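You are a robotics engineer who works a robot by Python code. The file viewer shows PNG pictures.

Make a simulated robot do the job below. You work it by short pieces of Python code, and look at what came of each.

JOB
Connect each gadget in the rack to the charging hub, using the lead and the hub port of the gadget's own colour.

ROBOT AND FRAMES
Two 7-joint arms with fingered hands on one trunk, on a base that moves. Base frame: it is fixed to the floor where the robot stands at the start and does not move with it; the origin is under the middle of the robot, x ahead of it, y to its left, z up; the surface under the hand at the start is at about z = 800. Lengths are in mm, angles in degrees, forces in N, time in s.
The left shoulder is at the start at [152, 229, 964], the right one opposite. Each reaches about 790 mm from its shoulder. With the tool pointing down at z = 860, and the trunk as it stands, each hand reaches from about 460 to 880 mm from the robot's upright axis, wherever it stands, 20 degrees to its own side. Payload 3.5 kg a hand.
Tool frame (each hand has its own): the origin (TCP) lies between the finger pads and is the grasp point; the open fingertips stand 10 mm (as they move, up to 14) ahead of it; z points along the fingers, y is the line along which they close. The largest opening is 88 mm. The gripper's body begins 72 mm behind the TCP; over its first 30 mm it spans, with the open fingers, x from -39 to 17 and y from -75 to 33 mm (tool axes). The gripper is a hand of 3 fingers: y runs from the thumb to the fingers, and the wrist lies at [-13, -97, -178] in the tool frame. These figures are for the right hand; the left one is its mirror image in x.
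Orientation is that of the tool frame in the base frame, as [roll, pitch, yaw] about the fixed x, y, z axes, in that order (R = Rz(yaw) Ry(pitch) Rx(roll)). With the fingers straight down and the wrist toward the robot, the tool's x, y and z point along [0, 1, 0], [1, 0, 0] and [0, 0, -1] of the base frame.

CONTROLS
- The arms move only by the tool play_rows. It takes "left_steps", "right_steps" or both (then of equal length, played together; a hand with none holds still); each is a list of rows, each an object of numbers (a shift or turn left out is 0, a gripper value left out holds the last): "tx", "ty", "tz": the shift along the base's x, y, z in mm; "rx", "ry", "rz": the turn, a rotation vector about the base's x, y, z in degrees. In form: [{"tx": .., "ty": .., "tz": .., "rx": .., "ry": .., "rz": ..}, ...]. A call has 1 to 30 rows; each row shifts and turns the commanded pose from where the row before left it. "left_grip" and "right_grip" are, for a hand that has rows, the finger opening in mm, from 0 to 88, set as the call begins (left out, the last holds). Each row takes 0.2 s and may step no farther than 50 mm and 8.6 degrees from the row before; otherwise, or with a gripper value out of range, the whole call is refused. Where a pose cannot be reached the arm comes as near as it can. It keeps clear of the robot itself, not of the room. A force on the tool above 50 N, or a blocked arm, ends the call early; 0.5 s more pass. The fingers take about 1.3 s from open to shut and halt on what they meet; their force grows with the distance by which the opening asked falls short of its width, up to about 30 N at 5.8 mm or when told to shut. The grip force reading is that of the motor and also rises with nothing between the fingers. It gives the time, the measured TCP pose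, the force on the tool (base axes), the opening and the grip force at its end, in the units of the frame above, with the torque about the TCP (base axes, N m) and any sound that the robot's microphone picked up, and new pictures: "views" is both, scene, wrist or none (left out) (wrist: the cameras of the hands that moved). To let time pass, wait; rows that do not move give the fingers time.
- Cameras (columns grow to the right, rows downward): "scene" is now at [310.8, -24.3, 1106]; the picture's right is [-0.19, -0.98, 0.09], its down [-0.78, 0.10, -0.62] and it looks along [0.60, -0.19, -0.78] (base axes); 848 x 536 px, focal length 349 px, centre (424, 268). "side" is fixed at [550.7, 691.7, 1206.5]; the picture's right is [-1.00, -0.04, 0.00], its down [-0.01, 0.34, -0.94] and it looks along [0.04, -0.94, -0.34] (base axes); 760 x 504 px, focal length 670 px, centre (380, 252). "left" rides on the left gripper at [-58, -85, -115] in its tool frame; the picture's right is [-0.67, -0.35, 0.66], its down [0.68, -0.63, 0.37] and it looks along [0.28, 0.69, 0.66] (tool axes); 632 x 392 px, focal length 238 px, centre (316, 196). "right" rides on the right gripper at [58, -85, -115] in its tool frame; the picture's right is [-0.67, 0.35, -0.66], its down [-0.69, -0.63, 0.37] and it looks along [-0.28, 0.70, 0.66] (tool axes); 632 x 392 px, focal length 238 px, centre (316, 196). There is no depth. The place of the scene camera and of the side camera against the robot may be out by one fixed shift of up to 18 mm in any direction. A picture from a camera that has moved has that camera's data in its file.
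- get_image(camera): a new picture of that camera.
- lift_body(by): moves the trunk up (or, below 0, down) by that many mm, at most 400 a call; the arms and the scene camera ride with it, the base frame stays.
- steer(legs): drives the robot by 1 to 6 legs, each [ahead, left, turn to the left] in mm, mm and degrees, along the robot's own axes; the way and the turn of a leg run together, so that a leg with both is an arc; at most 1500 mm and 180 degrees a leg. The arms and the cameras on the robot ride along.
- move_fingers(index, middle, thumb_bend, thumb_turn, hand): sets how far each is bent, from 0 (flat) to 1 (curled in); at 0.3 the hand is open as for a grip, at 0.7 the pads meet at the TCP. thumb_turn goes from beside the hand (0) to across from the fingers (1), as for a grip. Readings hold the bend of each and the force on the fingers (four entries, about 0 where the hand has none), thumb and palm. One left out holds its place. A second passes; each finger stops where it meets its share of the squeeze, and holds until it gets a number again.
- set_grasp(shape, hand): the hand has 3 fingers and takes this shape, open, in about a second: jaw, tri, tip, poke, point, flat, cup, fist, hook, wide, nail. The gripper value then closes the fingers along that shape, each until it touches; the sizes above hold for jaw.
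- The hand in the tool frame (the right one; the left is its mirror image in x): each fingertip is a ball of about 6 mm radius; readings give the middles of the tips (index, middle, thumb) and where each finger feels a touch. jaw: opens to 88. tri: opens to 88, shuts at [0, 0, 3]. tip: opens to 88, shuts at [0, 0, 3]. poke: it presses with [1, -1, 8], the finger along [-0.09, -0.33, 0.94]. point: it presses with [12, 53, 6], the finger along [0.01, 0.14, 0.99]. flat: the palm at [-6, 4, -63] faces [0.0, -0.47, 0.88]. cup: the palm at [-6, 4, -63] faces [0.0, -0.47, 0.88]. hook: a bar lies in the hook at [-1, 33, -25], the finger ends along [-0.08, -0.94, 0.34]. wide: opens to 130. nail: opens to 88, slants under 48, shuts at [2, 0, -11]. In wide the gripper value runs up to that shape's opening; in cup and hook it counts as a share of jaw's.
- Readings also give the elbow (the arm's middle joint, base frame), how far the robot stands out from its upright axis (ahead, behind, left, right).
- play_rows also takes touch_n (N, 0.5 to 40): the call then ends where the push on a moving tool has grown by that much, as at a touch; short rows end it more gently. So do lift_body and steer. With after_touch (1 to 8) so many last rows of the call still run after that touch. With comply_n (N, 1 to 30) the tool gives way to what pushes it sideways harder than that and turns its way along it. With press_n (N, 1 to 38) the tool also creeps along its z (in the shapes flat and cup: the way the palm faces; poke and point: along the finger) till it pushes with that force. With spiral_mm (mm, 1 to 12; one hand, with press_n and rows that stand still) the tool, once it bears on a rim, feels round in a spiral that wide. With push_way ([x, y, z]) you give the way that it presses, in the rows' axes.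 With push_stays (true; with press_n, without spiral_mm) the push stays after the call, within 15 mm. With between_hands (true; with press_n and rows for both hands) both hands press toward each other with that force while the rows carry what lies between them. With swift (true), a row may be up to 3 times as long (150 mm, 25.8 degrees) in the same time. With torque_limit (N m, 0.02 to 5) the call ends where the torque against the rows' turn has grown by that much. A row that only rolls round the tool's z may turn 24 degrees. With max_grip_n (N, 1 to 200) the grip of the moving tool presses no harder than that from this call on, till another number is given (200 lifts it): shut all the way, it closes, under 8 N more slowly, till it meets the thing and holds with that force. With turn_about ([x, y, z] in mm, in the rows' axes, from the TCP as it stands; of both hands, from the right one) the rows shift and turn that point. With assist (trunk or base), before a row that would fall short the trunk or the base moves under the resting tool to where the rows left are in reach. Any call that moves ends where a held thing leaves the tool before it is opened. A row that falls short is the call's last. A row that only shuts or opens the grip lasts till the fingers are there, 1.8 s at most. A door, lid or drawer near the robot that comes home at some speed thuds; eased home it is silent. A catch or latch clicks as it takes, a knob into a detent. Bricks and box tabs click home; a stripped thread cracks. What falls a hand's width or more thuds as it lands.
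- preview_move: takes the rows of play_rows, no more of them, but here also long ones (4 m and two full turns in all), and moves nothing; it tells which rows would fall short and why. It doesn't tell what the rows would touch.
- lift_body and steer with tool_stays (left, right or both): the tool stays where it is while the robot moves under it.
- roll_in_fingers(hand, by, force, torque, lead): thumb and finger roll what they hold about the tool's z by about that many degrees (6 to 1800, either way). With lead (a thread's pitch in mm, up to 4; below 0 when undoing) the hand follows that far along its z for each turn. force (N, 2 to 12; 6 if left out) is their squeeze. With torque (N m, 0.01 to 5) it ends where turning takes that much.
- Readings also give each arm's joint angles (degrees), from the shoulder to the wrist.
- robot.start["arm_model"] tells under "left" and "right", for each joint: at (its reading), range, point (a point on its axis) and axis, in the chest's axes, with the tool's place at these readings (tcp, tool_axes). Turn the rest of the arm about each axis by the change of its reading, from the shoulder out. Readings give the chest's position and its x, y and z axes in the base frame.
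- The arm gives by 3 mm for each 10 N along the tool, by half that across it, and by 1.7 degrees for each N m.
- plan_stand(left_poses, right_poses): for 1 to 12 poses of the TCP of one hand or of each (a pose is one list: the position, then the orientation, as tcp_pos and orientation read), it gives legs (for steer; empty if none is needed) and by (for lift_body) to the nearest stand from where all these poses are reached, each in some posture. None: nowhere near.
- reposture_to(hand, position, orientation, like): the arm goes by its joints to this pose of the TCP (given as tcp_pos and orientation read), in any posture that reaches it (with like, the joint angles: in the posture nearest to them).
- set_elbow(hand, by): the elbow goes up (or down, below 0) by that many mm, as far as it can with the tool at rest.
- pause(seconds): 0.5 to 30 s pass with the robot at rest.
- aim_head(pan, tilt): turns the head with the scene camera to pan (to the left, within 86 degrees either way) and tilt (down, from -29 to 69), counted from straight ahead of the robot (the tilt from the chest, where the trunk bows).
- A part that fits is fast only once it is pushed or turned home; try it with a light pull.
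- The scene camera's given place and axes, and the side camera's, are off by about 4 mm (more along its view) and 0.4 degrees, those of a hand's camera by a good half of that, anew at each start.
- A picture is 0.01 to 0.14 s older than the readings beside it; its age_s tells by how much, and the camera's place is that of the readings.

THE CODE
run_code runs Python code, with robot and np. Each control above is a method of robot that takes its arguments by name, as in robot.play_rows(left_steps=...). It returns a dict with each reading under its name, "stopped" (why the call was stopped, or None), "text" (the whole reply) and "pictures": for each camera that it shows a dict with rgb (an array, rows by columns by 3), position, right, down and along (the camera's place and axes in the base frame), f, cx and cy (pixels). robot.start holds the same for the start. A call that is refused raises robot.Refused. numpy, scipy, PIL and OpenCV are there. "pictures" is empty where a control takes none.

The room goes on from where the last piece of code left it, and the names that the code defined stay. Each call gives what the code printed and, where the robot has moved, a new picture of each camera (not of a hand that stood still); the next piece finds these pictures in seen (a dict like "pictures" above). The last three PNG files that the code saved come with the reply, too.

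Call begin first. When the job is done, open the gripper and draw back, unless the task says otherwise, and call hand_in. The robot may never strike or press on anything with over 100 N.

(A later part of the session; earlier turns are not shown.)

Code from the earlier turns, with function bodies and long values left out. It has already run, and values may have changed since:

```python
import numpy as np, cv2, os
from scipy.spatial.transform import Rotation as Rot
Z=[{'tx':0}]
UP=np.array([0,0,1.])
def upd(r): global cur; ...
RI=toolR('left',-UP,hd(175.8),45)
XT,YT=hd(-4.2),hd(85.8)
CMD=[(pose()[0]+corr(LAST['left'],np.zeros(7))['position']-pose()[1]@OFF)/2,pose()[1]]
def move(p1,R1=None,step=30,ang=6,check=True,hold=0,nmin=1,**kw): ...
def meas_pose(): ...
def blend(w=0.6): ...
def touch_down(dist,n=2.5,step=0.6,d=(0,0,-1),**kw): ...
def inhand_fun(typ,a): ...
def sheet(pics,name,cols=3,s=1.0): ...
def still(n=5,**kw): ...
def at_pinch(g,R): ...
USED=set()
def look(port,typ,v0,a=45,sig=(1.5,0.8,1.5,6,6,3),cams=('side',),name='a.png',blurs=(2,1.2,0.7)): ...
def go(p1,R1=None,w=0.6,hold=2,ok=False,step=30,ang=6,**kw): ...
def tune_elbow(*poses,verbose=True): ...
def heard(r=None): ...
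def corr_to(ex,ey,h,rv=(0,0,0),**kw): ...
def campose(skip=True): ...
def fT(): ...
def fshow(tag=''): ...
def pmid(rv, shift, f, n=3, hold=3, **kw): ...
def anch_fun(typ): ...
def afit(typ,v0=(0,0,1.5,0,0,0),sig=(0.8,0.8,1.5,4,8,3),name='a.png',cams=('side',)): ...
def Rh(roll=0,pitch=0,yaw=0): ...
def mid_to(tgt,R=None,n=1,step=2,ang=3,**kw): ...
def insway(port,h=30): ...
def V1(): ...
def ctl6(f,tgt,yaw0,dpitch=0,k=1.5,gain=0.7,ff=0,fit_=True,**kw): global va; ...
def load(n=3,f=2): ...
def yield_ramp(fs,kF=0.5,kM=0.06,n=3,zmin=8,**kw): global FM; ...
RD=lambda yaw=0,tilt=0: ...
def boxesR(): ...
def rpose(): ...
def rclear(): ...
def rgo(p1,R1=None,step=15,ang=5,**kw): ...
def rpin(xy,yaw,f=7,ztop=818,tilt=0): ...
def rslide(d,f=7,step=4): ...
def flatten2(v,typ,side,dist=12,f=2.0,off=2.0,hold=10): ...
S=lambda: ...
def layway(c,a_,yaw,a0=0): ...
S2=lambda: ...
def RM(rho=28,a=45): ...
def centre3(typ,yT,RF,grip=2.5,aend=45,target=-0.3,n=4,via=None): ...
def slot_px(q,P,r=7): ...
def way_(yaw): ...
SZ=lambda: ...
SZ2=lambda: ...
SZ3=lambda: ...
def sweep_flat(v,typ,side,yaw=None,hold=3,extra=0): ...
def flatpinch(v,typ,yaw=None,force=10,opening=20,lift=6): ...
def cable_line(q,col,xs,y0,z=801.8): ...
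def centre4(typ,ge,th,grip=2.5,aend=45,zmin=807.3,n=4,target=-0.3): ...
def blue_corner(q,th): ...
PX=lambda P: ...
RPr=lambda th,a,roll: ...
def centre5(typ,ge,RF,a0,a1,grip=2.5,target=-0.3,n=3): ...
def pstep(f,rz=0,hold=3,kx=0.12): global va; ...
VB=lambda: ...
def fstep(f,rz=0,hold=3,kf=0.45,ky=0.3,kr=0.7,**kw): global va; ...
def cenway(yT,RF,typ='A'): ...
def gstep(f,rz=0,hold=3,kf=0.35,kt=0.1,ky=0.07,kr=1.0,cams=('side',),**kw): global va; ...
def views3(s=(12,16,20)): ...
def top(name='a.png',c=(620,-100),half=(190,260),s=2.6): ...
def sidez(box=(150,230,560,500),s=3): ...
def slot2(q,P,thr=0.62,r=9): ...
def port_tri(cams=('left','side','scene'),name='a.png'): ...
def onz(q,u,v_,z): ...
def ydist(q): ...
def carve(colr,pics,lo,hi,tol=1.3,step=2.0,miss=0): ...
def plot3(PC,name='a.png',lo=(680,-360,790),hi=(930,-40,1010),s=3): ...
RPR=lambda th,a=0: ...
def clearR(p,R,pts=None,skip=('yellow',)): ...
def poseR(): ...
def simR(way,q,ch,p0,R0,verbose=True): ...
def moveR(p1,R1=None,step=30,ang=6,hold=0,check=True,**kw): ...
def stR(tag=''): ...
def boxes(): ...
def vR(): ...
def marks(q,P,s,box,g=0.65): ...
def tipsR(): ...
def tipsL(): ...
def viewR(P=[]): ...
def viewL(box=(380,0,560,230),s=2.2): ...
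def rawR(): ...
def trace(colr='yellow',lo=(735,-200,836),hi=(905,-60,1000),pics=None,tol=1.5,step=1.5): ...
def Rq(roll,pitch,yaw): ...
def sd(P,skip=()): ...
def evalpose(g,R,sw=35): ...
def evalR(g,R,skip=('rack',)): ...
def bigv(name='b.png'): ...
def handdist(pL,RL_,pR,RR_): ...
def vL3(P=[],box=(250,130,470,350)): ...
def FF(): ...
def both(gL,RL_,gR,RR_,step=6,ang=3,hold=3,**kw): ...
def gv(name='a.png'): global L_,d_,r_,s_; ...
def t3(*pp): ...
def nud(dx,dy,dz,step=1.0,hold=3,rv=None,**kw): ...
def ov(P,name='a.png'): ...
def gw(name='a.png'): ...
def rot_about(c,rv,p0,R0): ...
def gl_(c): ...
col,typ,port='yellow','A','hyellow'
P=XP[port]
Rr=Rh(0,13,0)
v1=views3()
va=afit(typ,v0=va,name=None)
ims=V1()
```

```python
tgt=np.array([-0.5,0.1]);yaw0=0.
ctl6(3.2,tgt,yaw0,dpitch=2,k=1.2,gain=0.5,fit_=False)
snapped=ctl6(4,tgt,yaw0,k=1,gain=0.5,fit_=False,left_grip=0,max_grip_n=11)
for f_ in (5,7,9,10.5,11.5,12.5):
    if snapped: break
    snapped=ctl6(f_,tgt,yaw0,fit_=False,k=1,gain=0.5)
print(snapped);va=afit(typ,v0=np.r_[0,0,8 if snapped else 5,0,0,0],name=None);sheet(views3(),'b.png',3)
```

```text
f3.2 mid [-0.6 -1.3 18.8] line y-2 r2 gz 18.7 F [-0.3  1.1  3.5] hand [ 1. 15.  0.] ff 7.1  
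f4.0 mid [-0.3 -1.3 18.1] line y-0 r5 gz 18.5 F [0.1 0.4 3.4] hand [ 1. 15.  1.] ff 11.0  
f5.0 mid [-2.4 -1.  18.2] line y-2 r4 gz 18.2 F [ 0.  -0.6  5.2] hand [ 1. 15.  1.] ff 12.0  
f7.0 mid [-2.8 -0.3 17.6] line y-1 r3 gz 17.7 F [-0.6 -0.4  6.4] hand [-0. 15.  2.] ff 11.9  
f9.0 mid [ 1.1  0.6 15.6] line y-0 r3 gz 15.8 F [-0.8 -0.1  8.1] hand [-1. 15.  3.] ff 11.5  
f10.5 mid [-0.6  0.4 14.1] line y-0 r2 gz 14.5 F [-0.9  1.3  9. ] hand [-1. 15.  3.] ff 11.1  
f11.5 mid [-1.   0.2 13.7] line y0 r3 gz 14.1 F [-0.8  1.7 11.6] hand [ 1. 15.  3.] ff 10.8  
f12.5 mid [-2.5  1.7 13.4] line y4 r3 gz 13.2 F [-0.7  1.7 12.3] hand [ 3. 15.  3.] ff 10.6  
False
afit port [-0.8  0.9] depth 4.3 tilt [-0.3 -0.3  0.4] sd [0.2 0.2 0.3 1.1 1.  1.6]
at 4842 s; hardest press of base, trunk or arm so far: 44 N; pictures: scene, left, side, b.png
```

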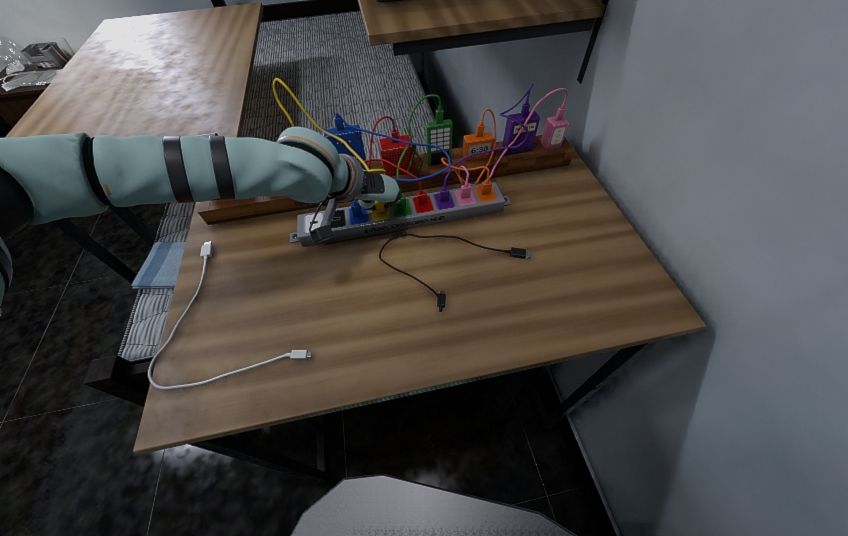

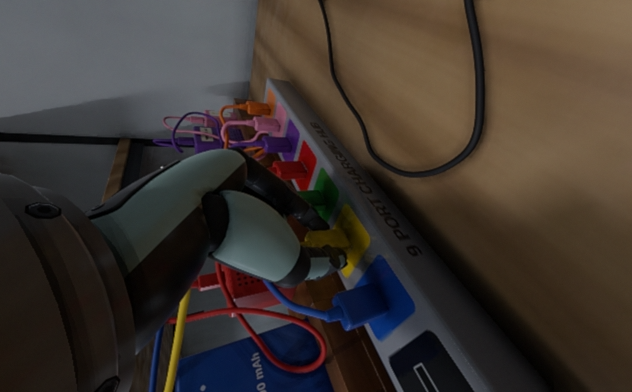

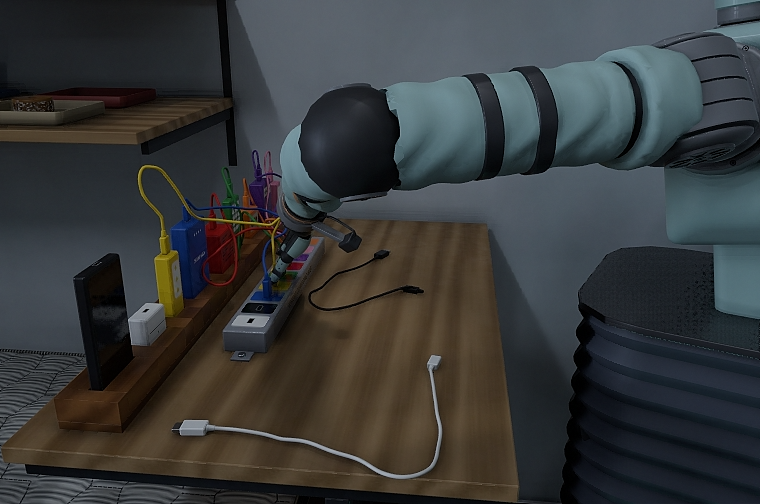

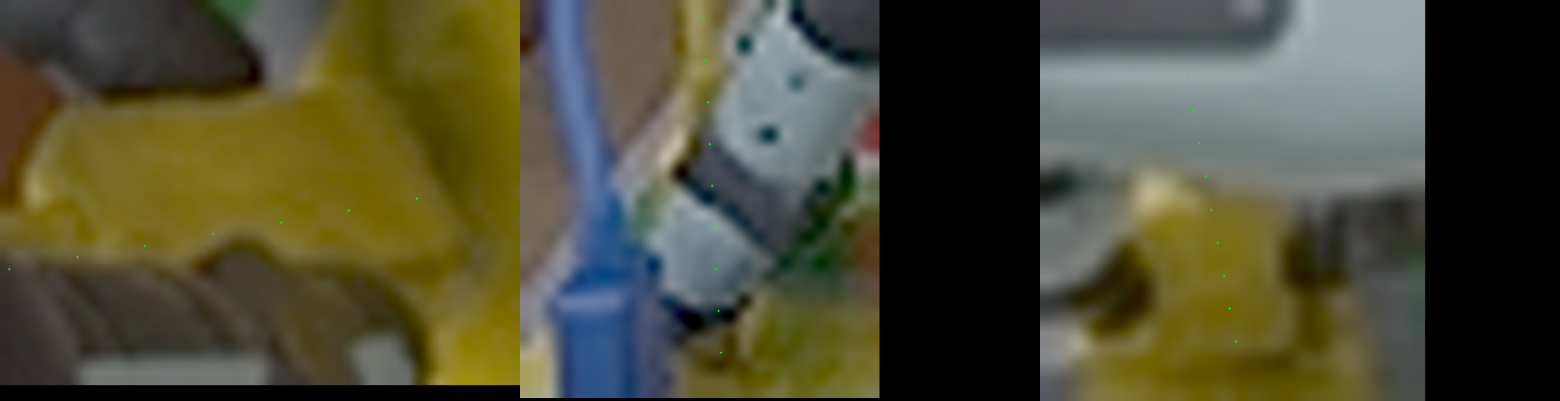

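```python
pmid([0,0,0],[0,0,0],14,n=1,hold=4);fshow('home');print(cur['text'][-400:])
pmid(XT*1,[0,0,0],4,n=1,hold=4);fshow('4N')
r=upd(robot.play_rows(left_steps=Z*6,press_n=1,push_way=[0,0,-1],views='wrist'));blend(1.0);fshow('1N');v1=views3()
z1=meas_pose()[0][2]
r=touch_down(5,n=3.5,step=0.4,d=(0,0,1));print('pull',r['stopped'] and r['stopped'][:70],round(meas_pose()[0][2]-z1,1),r['left_ft_force']);still(3);fshow('pull')
sheet(v1+views3(),'b.png',3)
```

```text
home mid [-2.7  1.7 12.9] line y4 r3 gz 12.8 F [-0.5  1.6 13.1] hand [ 3. 15.  3.] ff 11.2  
rn about the tool's z of: [250.0, -180.0]
trunk travel left (down, up): [-199.0, 255.0]
robot x, y, heading: [114.7, -104.2, -28.0]
stands out: [608.0, 263.0, 520.0, 370.0]
chest position: [132.0, -115.6, 1120.9]
chest axes: [[0.8701, -0.4619, -0.1723], [0.4689, 0.8833, 0.0001], [0.1521, -0.0809, 0.9851]]
head pan, tilt: [12.0, 44.9]
hardest press of base, trunk or arm so far: 44 N
stops so far: 1
4N mid [-1.9  1.3 14.2] line y4 r4 gz 14.0 F [-0.1  0.7  5.5] hand [ 4. 15.  3.] ff 11.3  
1N mid [-0.9  0.5 13.6] line y6 r3 gz 14.1 F [-0.1  0.7  2.2] hand [ 3. 15.  3.] ff 11.0  
pull None 2.5 [-0.8, -0.7, -1.9]
pull mid [-0.7  0.3 16.2] line y1 r3 gz 16.8 F [-0.7 -0.6 -2.4] hand [ 3. 15.  3.] ff 11.3
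at 4850 s; hardest press of base, trunk or arm so far: 44 N; pictures: scene, left, side, b.png
```

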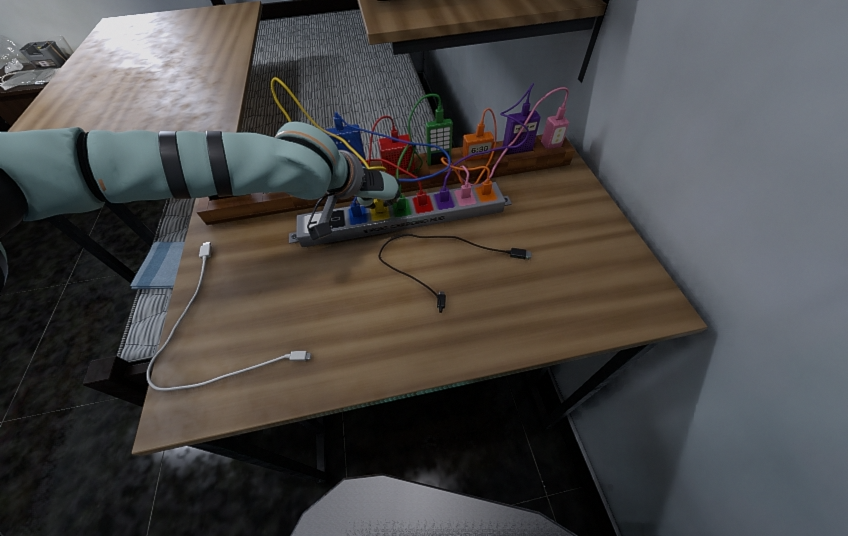

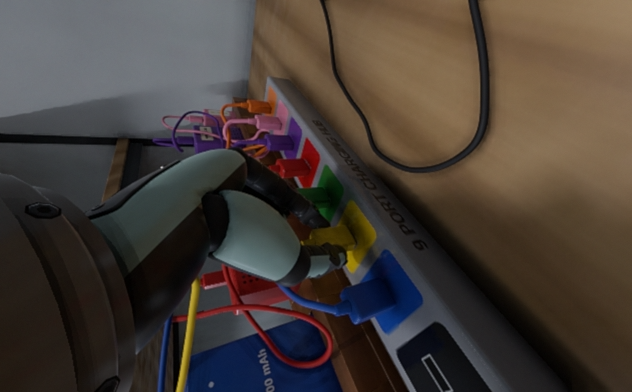

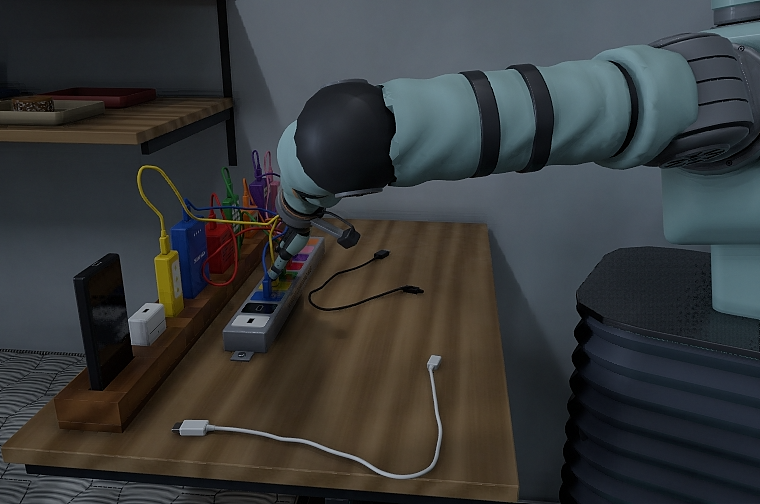

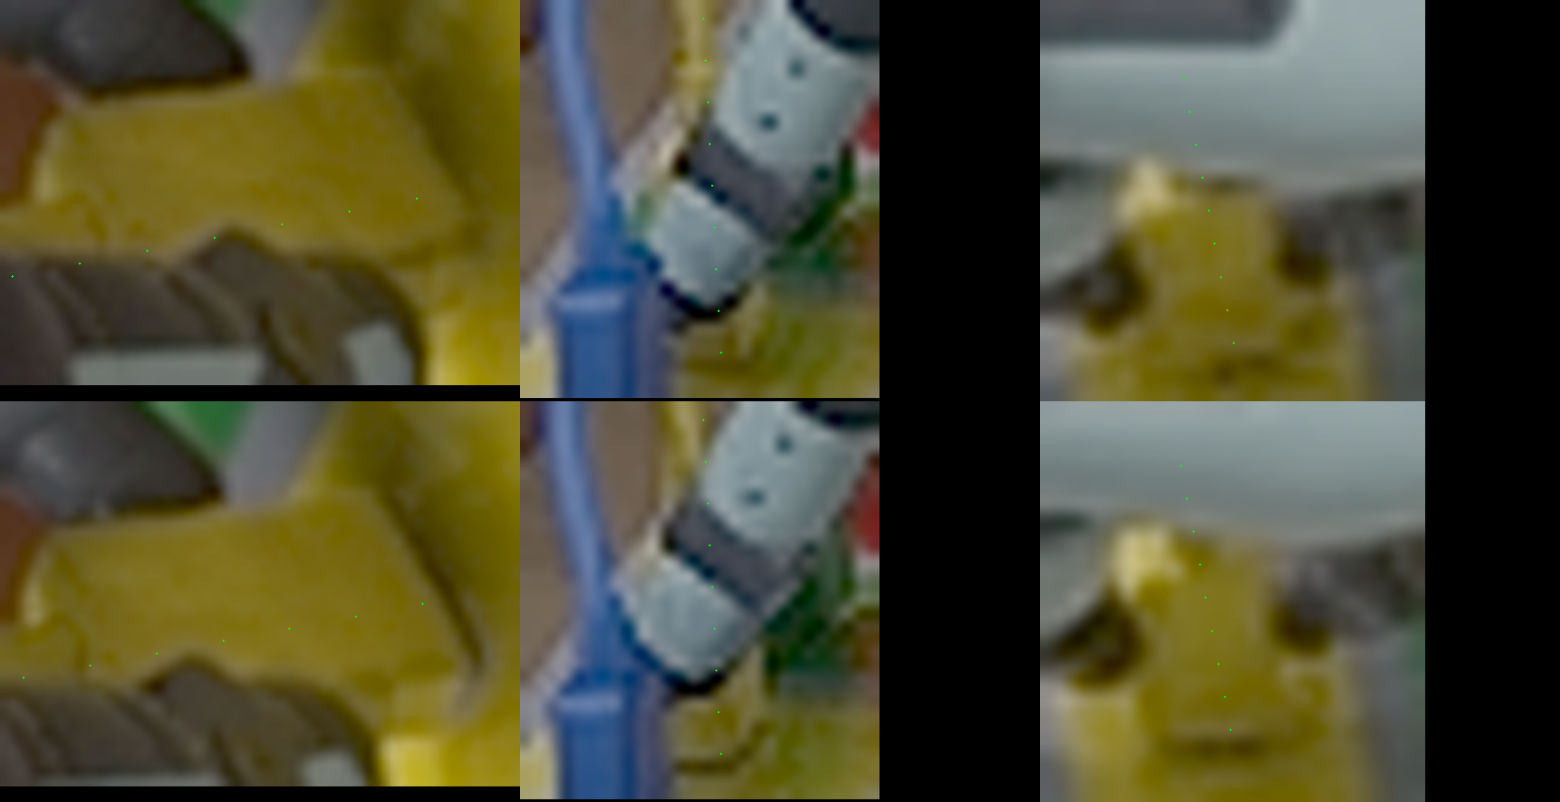

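```python
ims=[]
for i in range(4):
    F=fT();move(CMD[0]+UP*0.8+XT*float(np.clip(0.3*F[0],-.3,.3))+YT*float(np.clip(0.3*F[1],-.3,.3)),None,step=0.4,hold=4,views='wrist');s=fshow('up%d'%i);ims.append(views3()[0])
    if fT()[2]<-6 or heard(): break
sheet(ims,'b.png',2)
```

```text
up0 mid [-0.1 -0.4 16.8] line y0 r1 gz 17.8 F [-0.3 -0.7 -2.7] hand [ 3. 15.  3.] ff 11.2  
up1 mid [ 0.6 -1.1 18. ] line y3 r6 gz 18.7 F [-0.8 -0.  -2.7] hand [ 3. 15.  3.] ff 10.6  
up2 mid [ 0.6 -1.1 18.1] line y3 r6 gz 18.7 F [-1.1  0.3 -2.1] hand [ 3. 15.  3.] ff 10.6  
up3 mid [-0.6 -0.9 23.2] line y-2 r10 gz 22.9 F [ 0.1 -0.2 -0.4] hand [ 3. 15.  3.] ff 11.2  ['heard: pop']
at 4856 s; hardest press of base, trunk or arm so far: 44 N; pictures: scene, left, side, b.png
```

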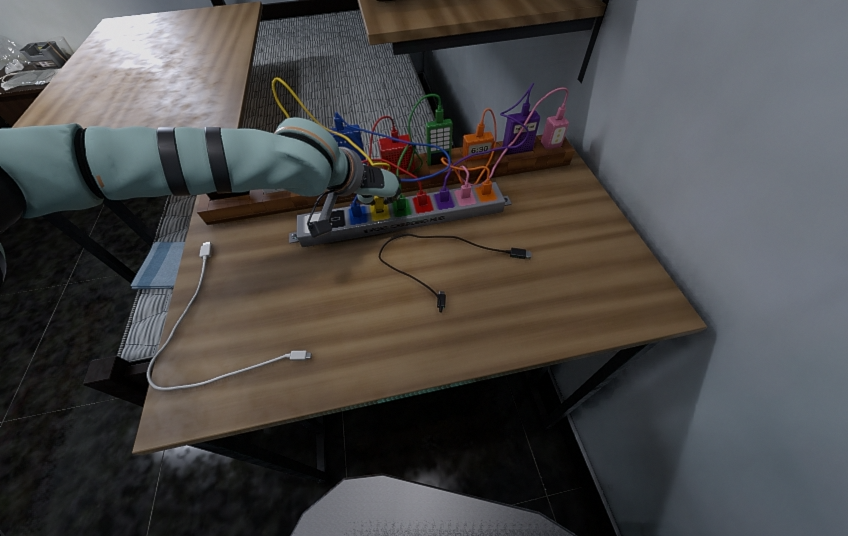

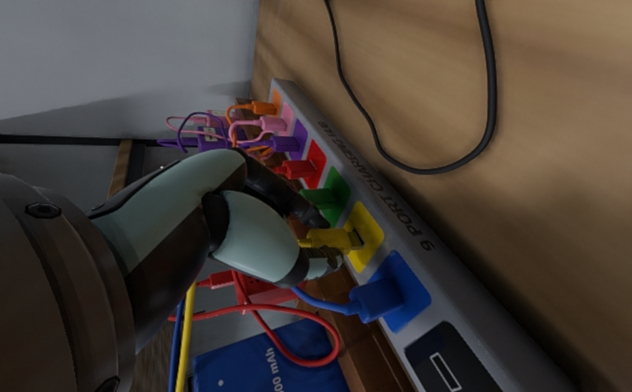

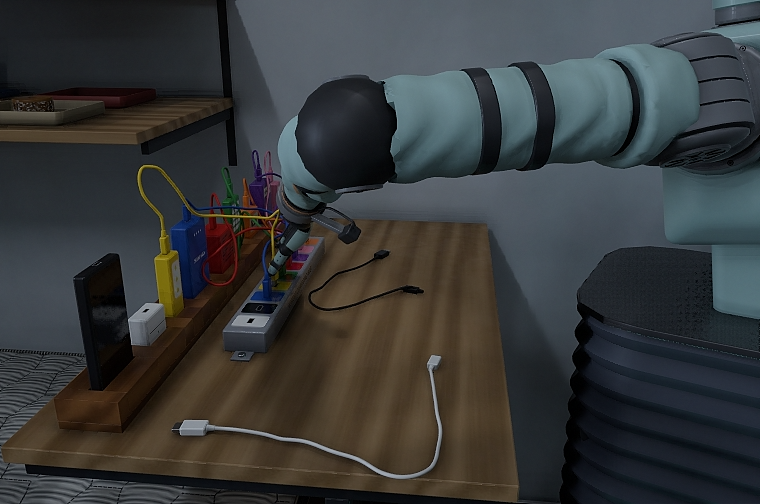

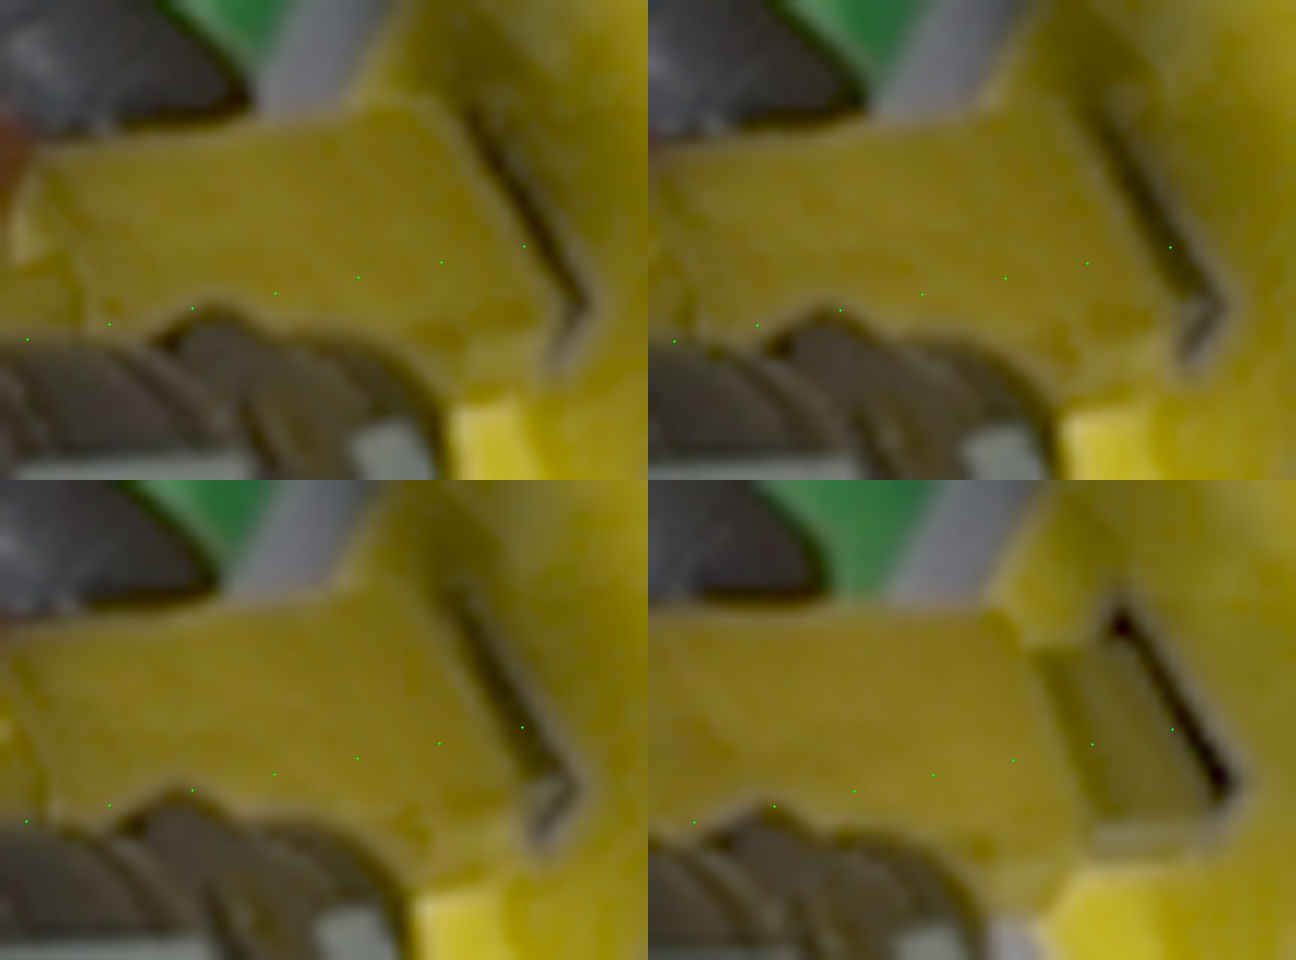

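```python
va=afit(typ,v0=(0,0,0.8,4,0,0),sig=(1.2,1.2,1.5,6,8,4));fshow();print(cur['left_fingertips'])
sheet(views3(),'b.png',3)
```

```text
afit port [-0.8  2.7] depth -0.9 tilt [8.2 1.3 1. ] sd [0.3 0.2 0.2 0.7 0.8 0.8]
 mid [-0.6 -0.9 23.2] line y-2 r10 gz 22.9 F [ 0.1 -0.2 -0.4] hand [ 3. 15.  3.] ff 11.2  ['heard: pop']
[[-2.0, 11.7, 3.1], [7.2, -2.0, -49.4], [1.0, -12.9, 1.8]]
at 4856 s; hardest press of base, trunk or arm so far: 44 N; pictures: a.png, b.png
```

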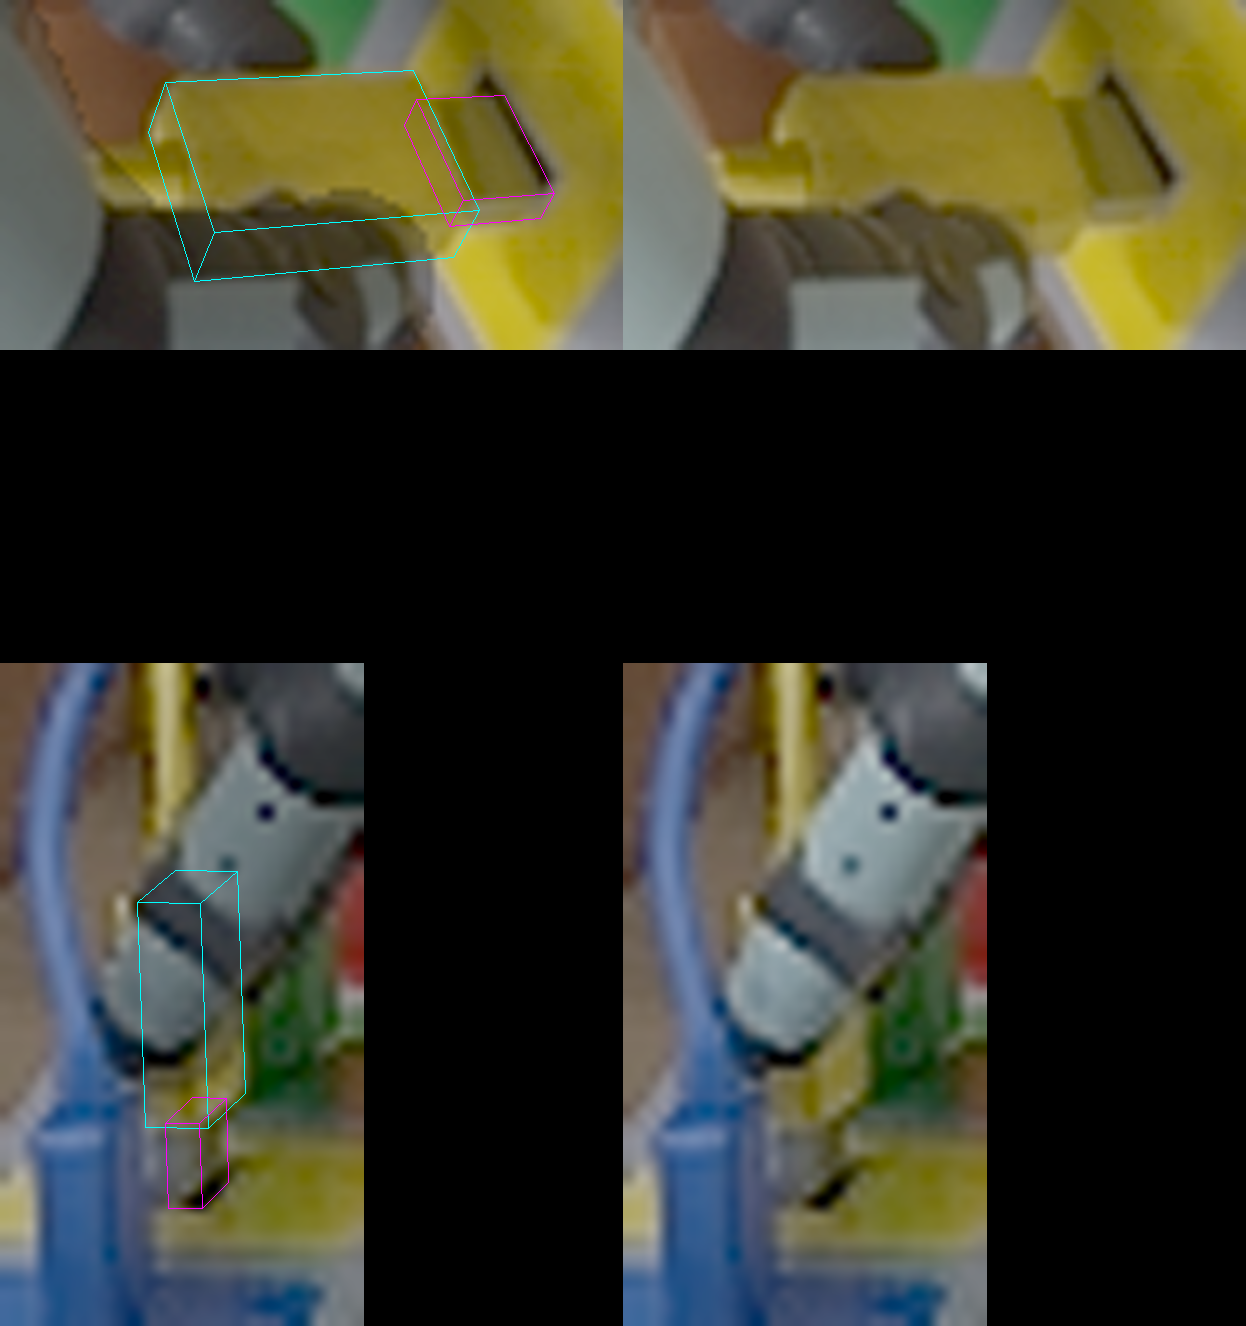

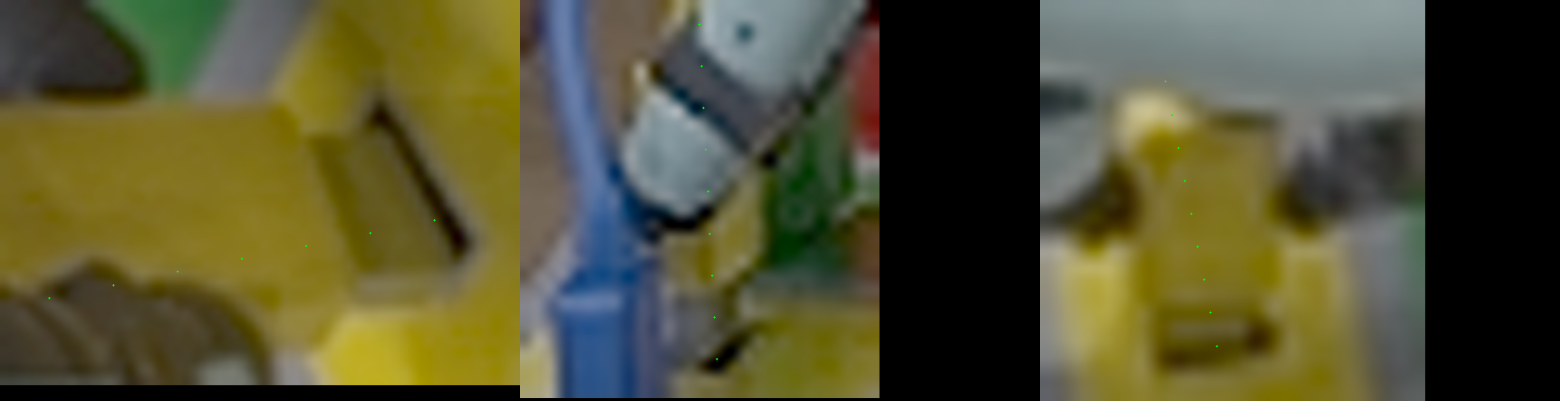

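```python
from scipy.optimize import least_squares
p,R,n=campose();o_w,A_w,_=anch_fun(typ)(va);f0=inhand_fun(typ,45)
def res_(v):
    o,A,dim=f0(v);return np.r_[p+R@o-o_w,np.degrees(Rot.from_matrix(R@A@A_w.T).as_rotvec())]
v0=least_squares(res_,np.zeros(6)).x;print(v0.round(1))
still(2);Lk=look(port,typ,v0,sig=(1.2,0.6,1.2,4,5,4),cams=('side',))
```

```text
[ 1.  -0.9 -0.1  1.3 13.6 -4.7]
no ports seen
hand [ 1.45 -0.6  -0.48  0.06 11.39 -5.94] shift [ 0.31 -0.02  0.2 ] | tip-port (x,y,z) [-1.94, 3.13, 0.5] tilt [9.77 2.81 2.09] tool-cmd [ 0.26 -0.29  0.3 ]
at 4856 s; hardest press of base, trunk or arm so far: 44 N; pictures: scene, side, a.png
```

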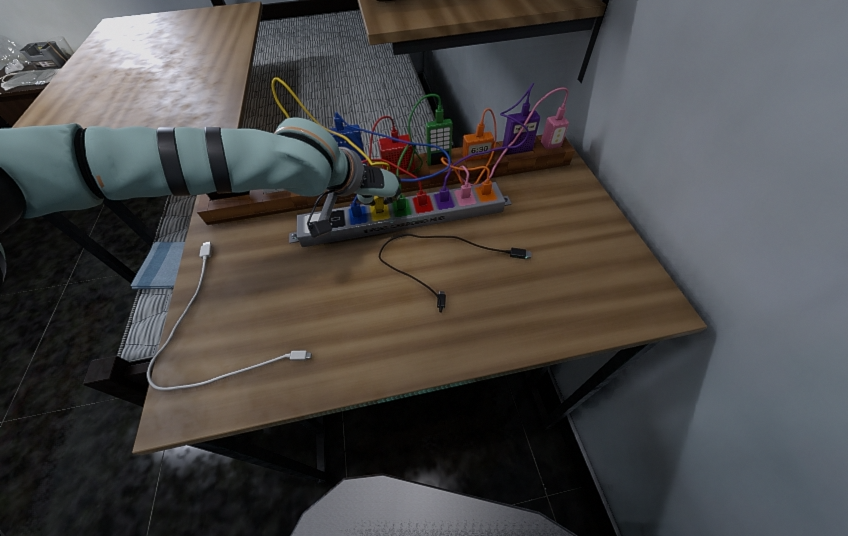

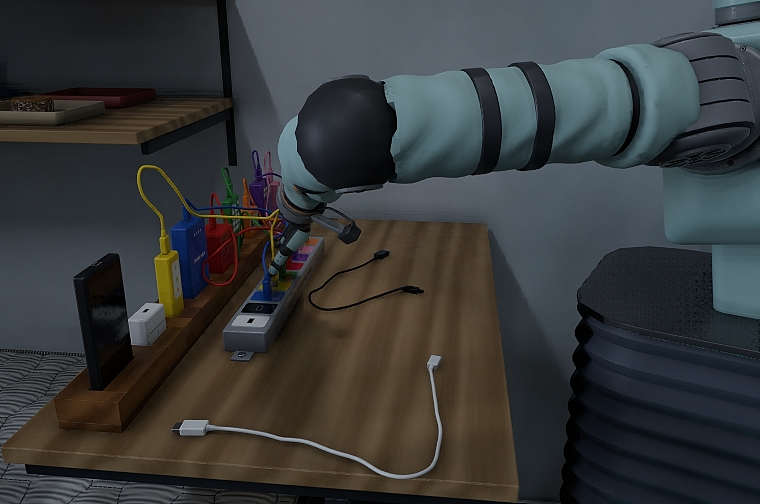

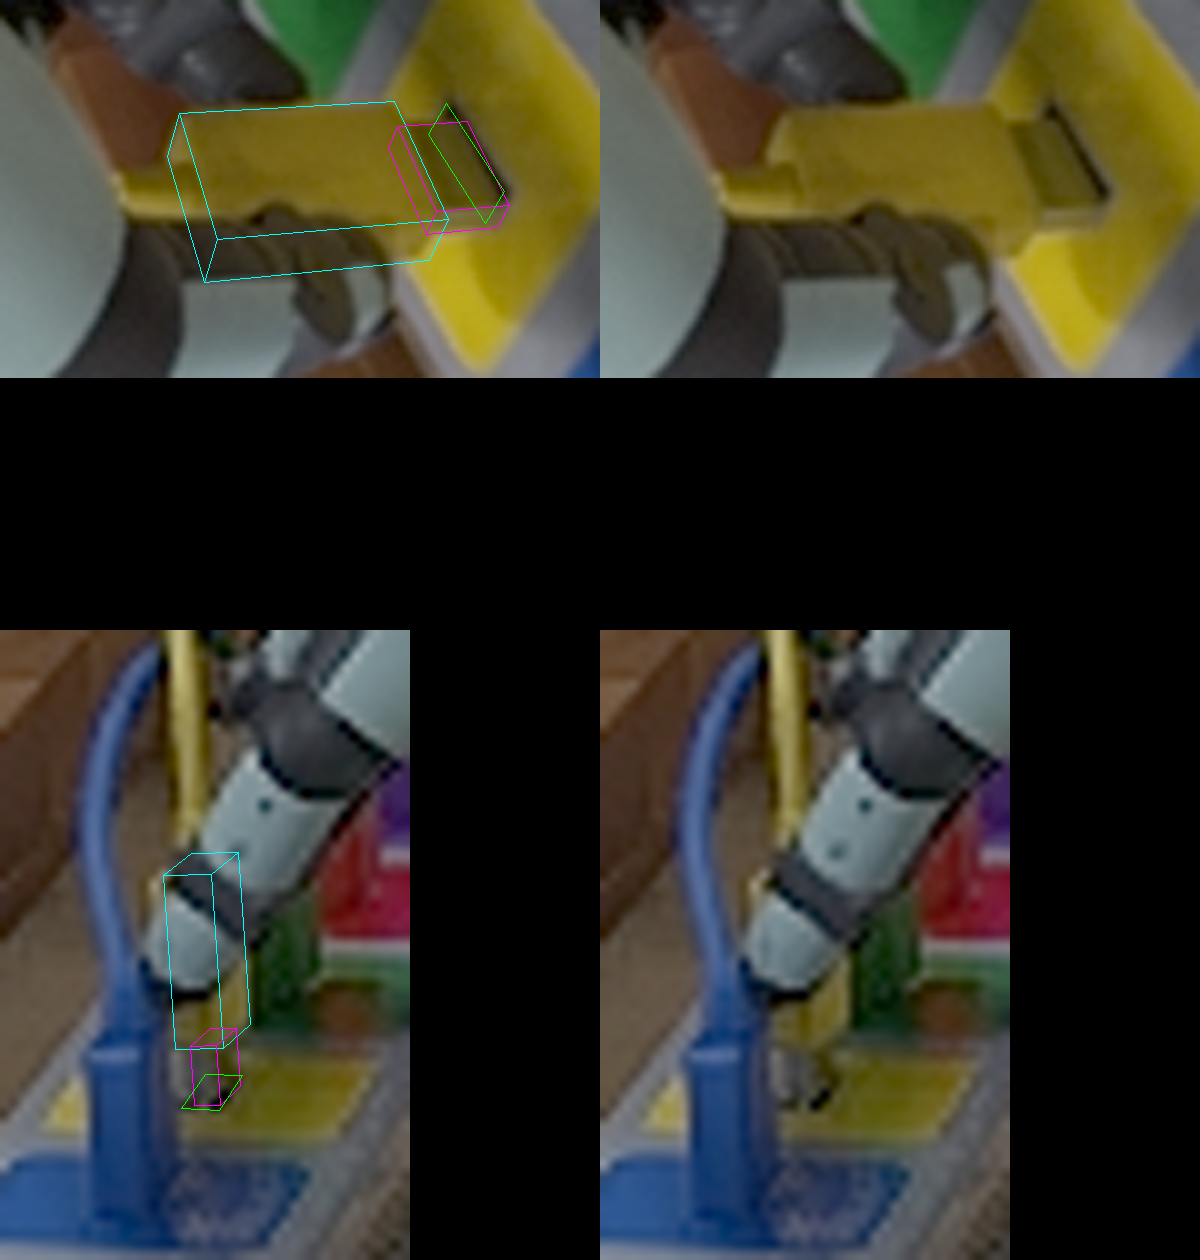

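```python
move(CMD[0]+UP*6,None,step=1.5,hold=3,views='wrist');still(2)
Lk=look(port,typ,np.r_[1,0,0,0,14,-3],sig=(1.5,0.6,1.5,4,6,4),cams=('side',))
```

```text
no ports seen
hand [ 2.04 -0.27 -0.43 -1.82 12.26 -2.11] shift [ 0.26 -0.07  0.51] | tip-port (x,y,z) [-2.44, 1.45, 5.68] tilt [6.09 2.19 4.46] tool-cmd [-0.35 -0.26  0.26]
at 4858 s; hardest press of base, trunk or arm so far: 44 N; pictures: scene, left, side, a.png
```

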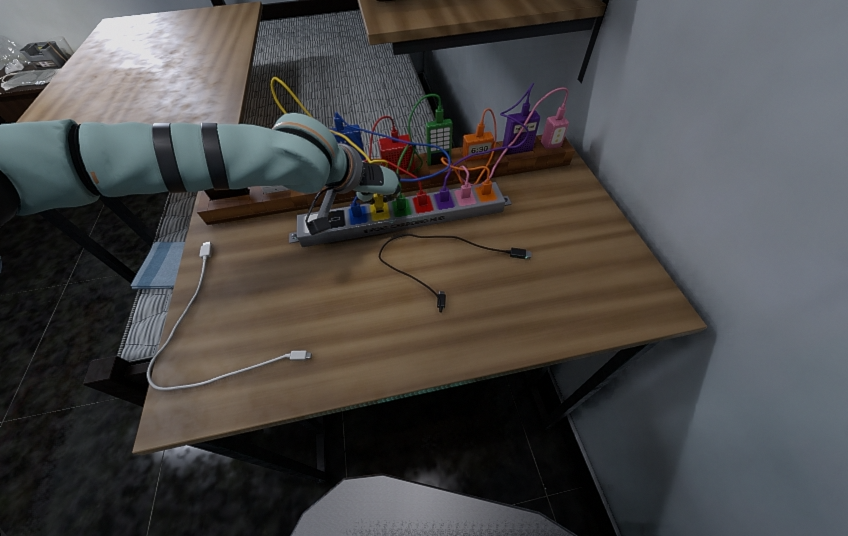

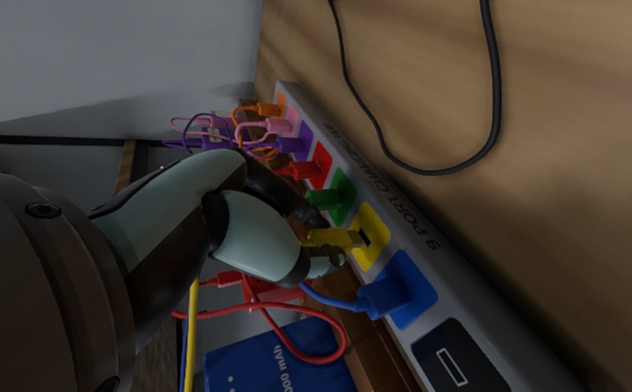

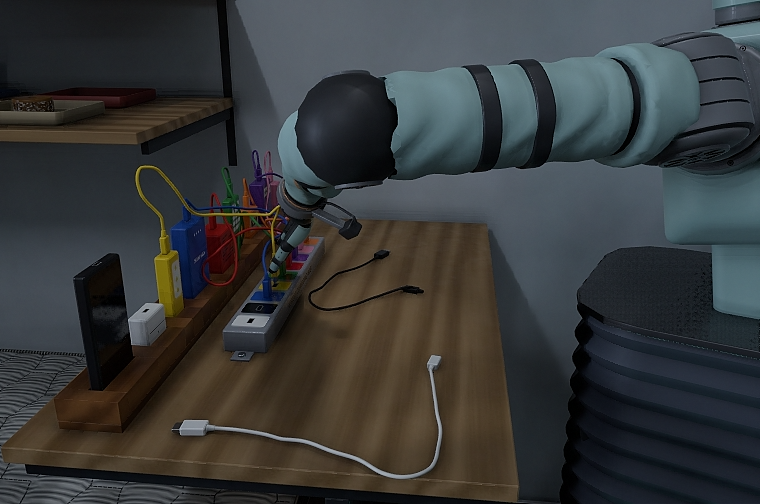

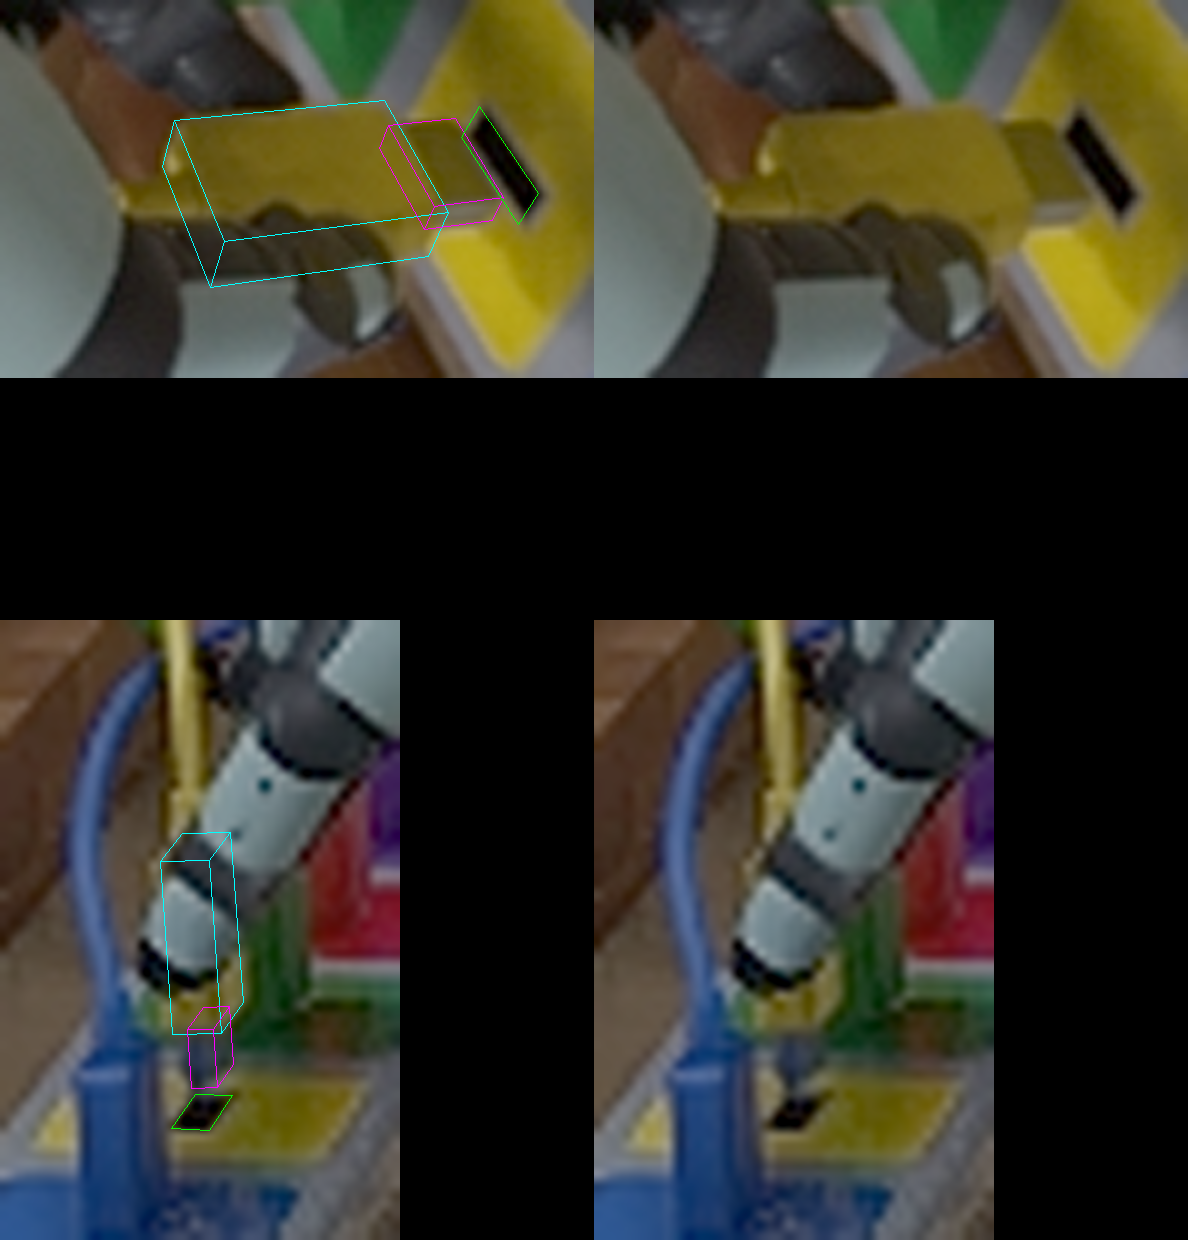

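```python
USED.discard('hyellow')
corr_to(-0.3,0.5,8,rv=-YT*2.0-UP*3.5);still(2)
Lk=look(port,typ,Lk['v'],sig=(1.5,0.4,1.5,4,6,4),cams=('side',))
```

```text
cam fix [-0.34 -1.24  0.84] 1 rms 0.0
hand [ 2.69 -0.11 -0.38 -2.91 12.8   0.8 ] shift [-0.13 -0.08 -0.04] | tip-port (x,y,z) [-0.07, -1.26, 7.32] tilt [ 3.22 -0.23  2.54] tool-cmd [-0.13 -0.93  0.31]
at 4860 s; hardest press of base, trunk or arm so far: 44 N; pictures: scene, left, side, a.png
```

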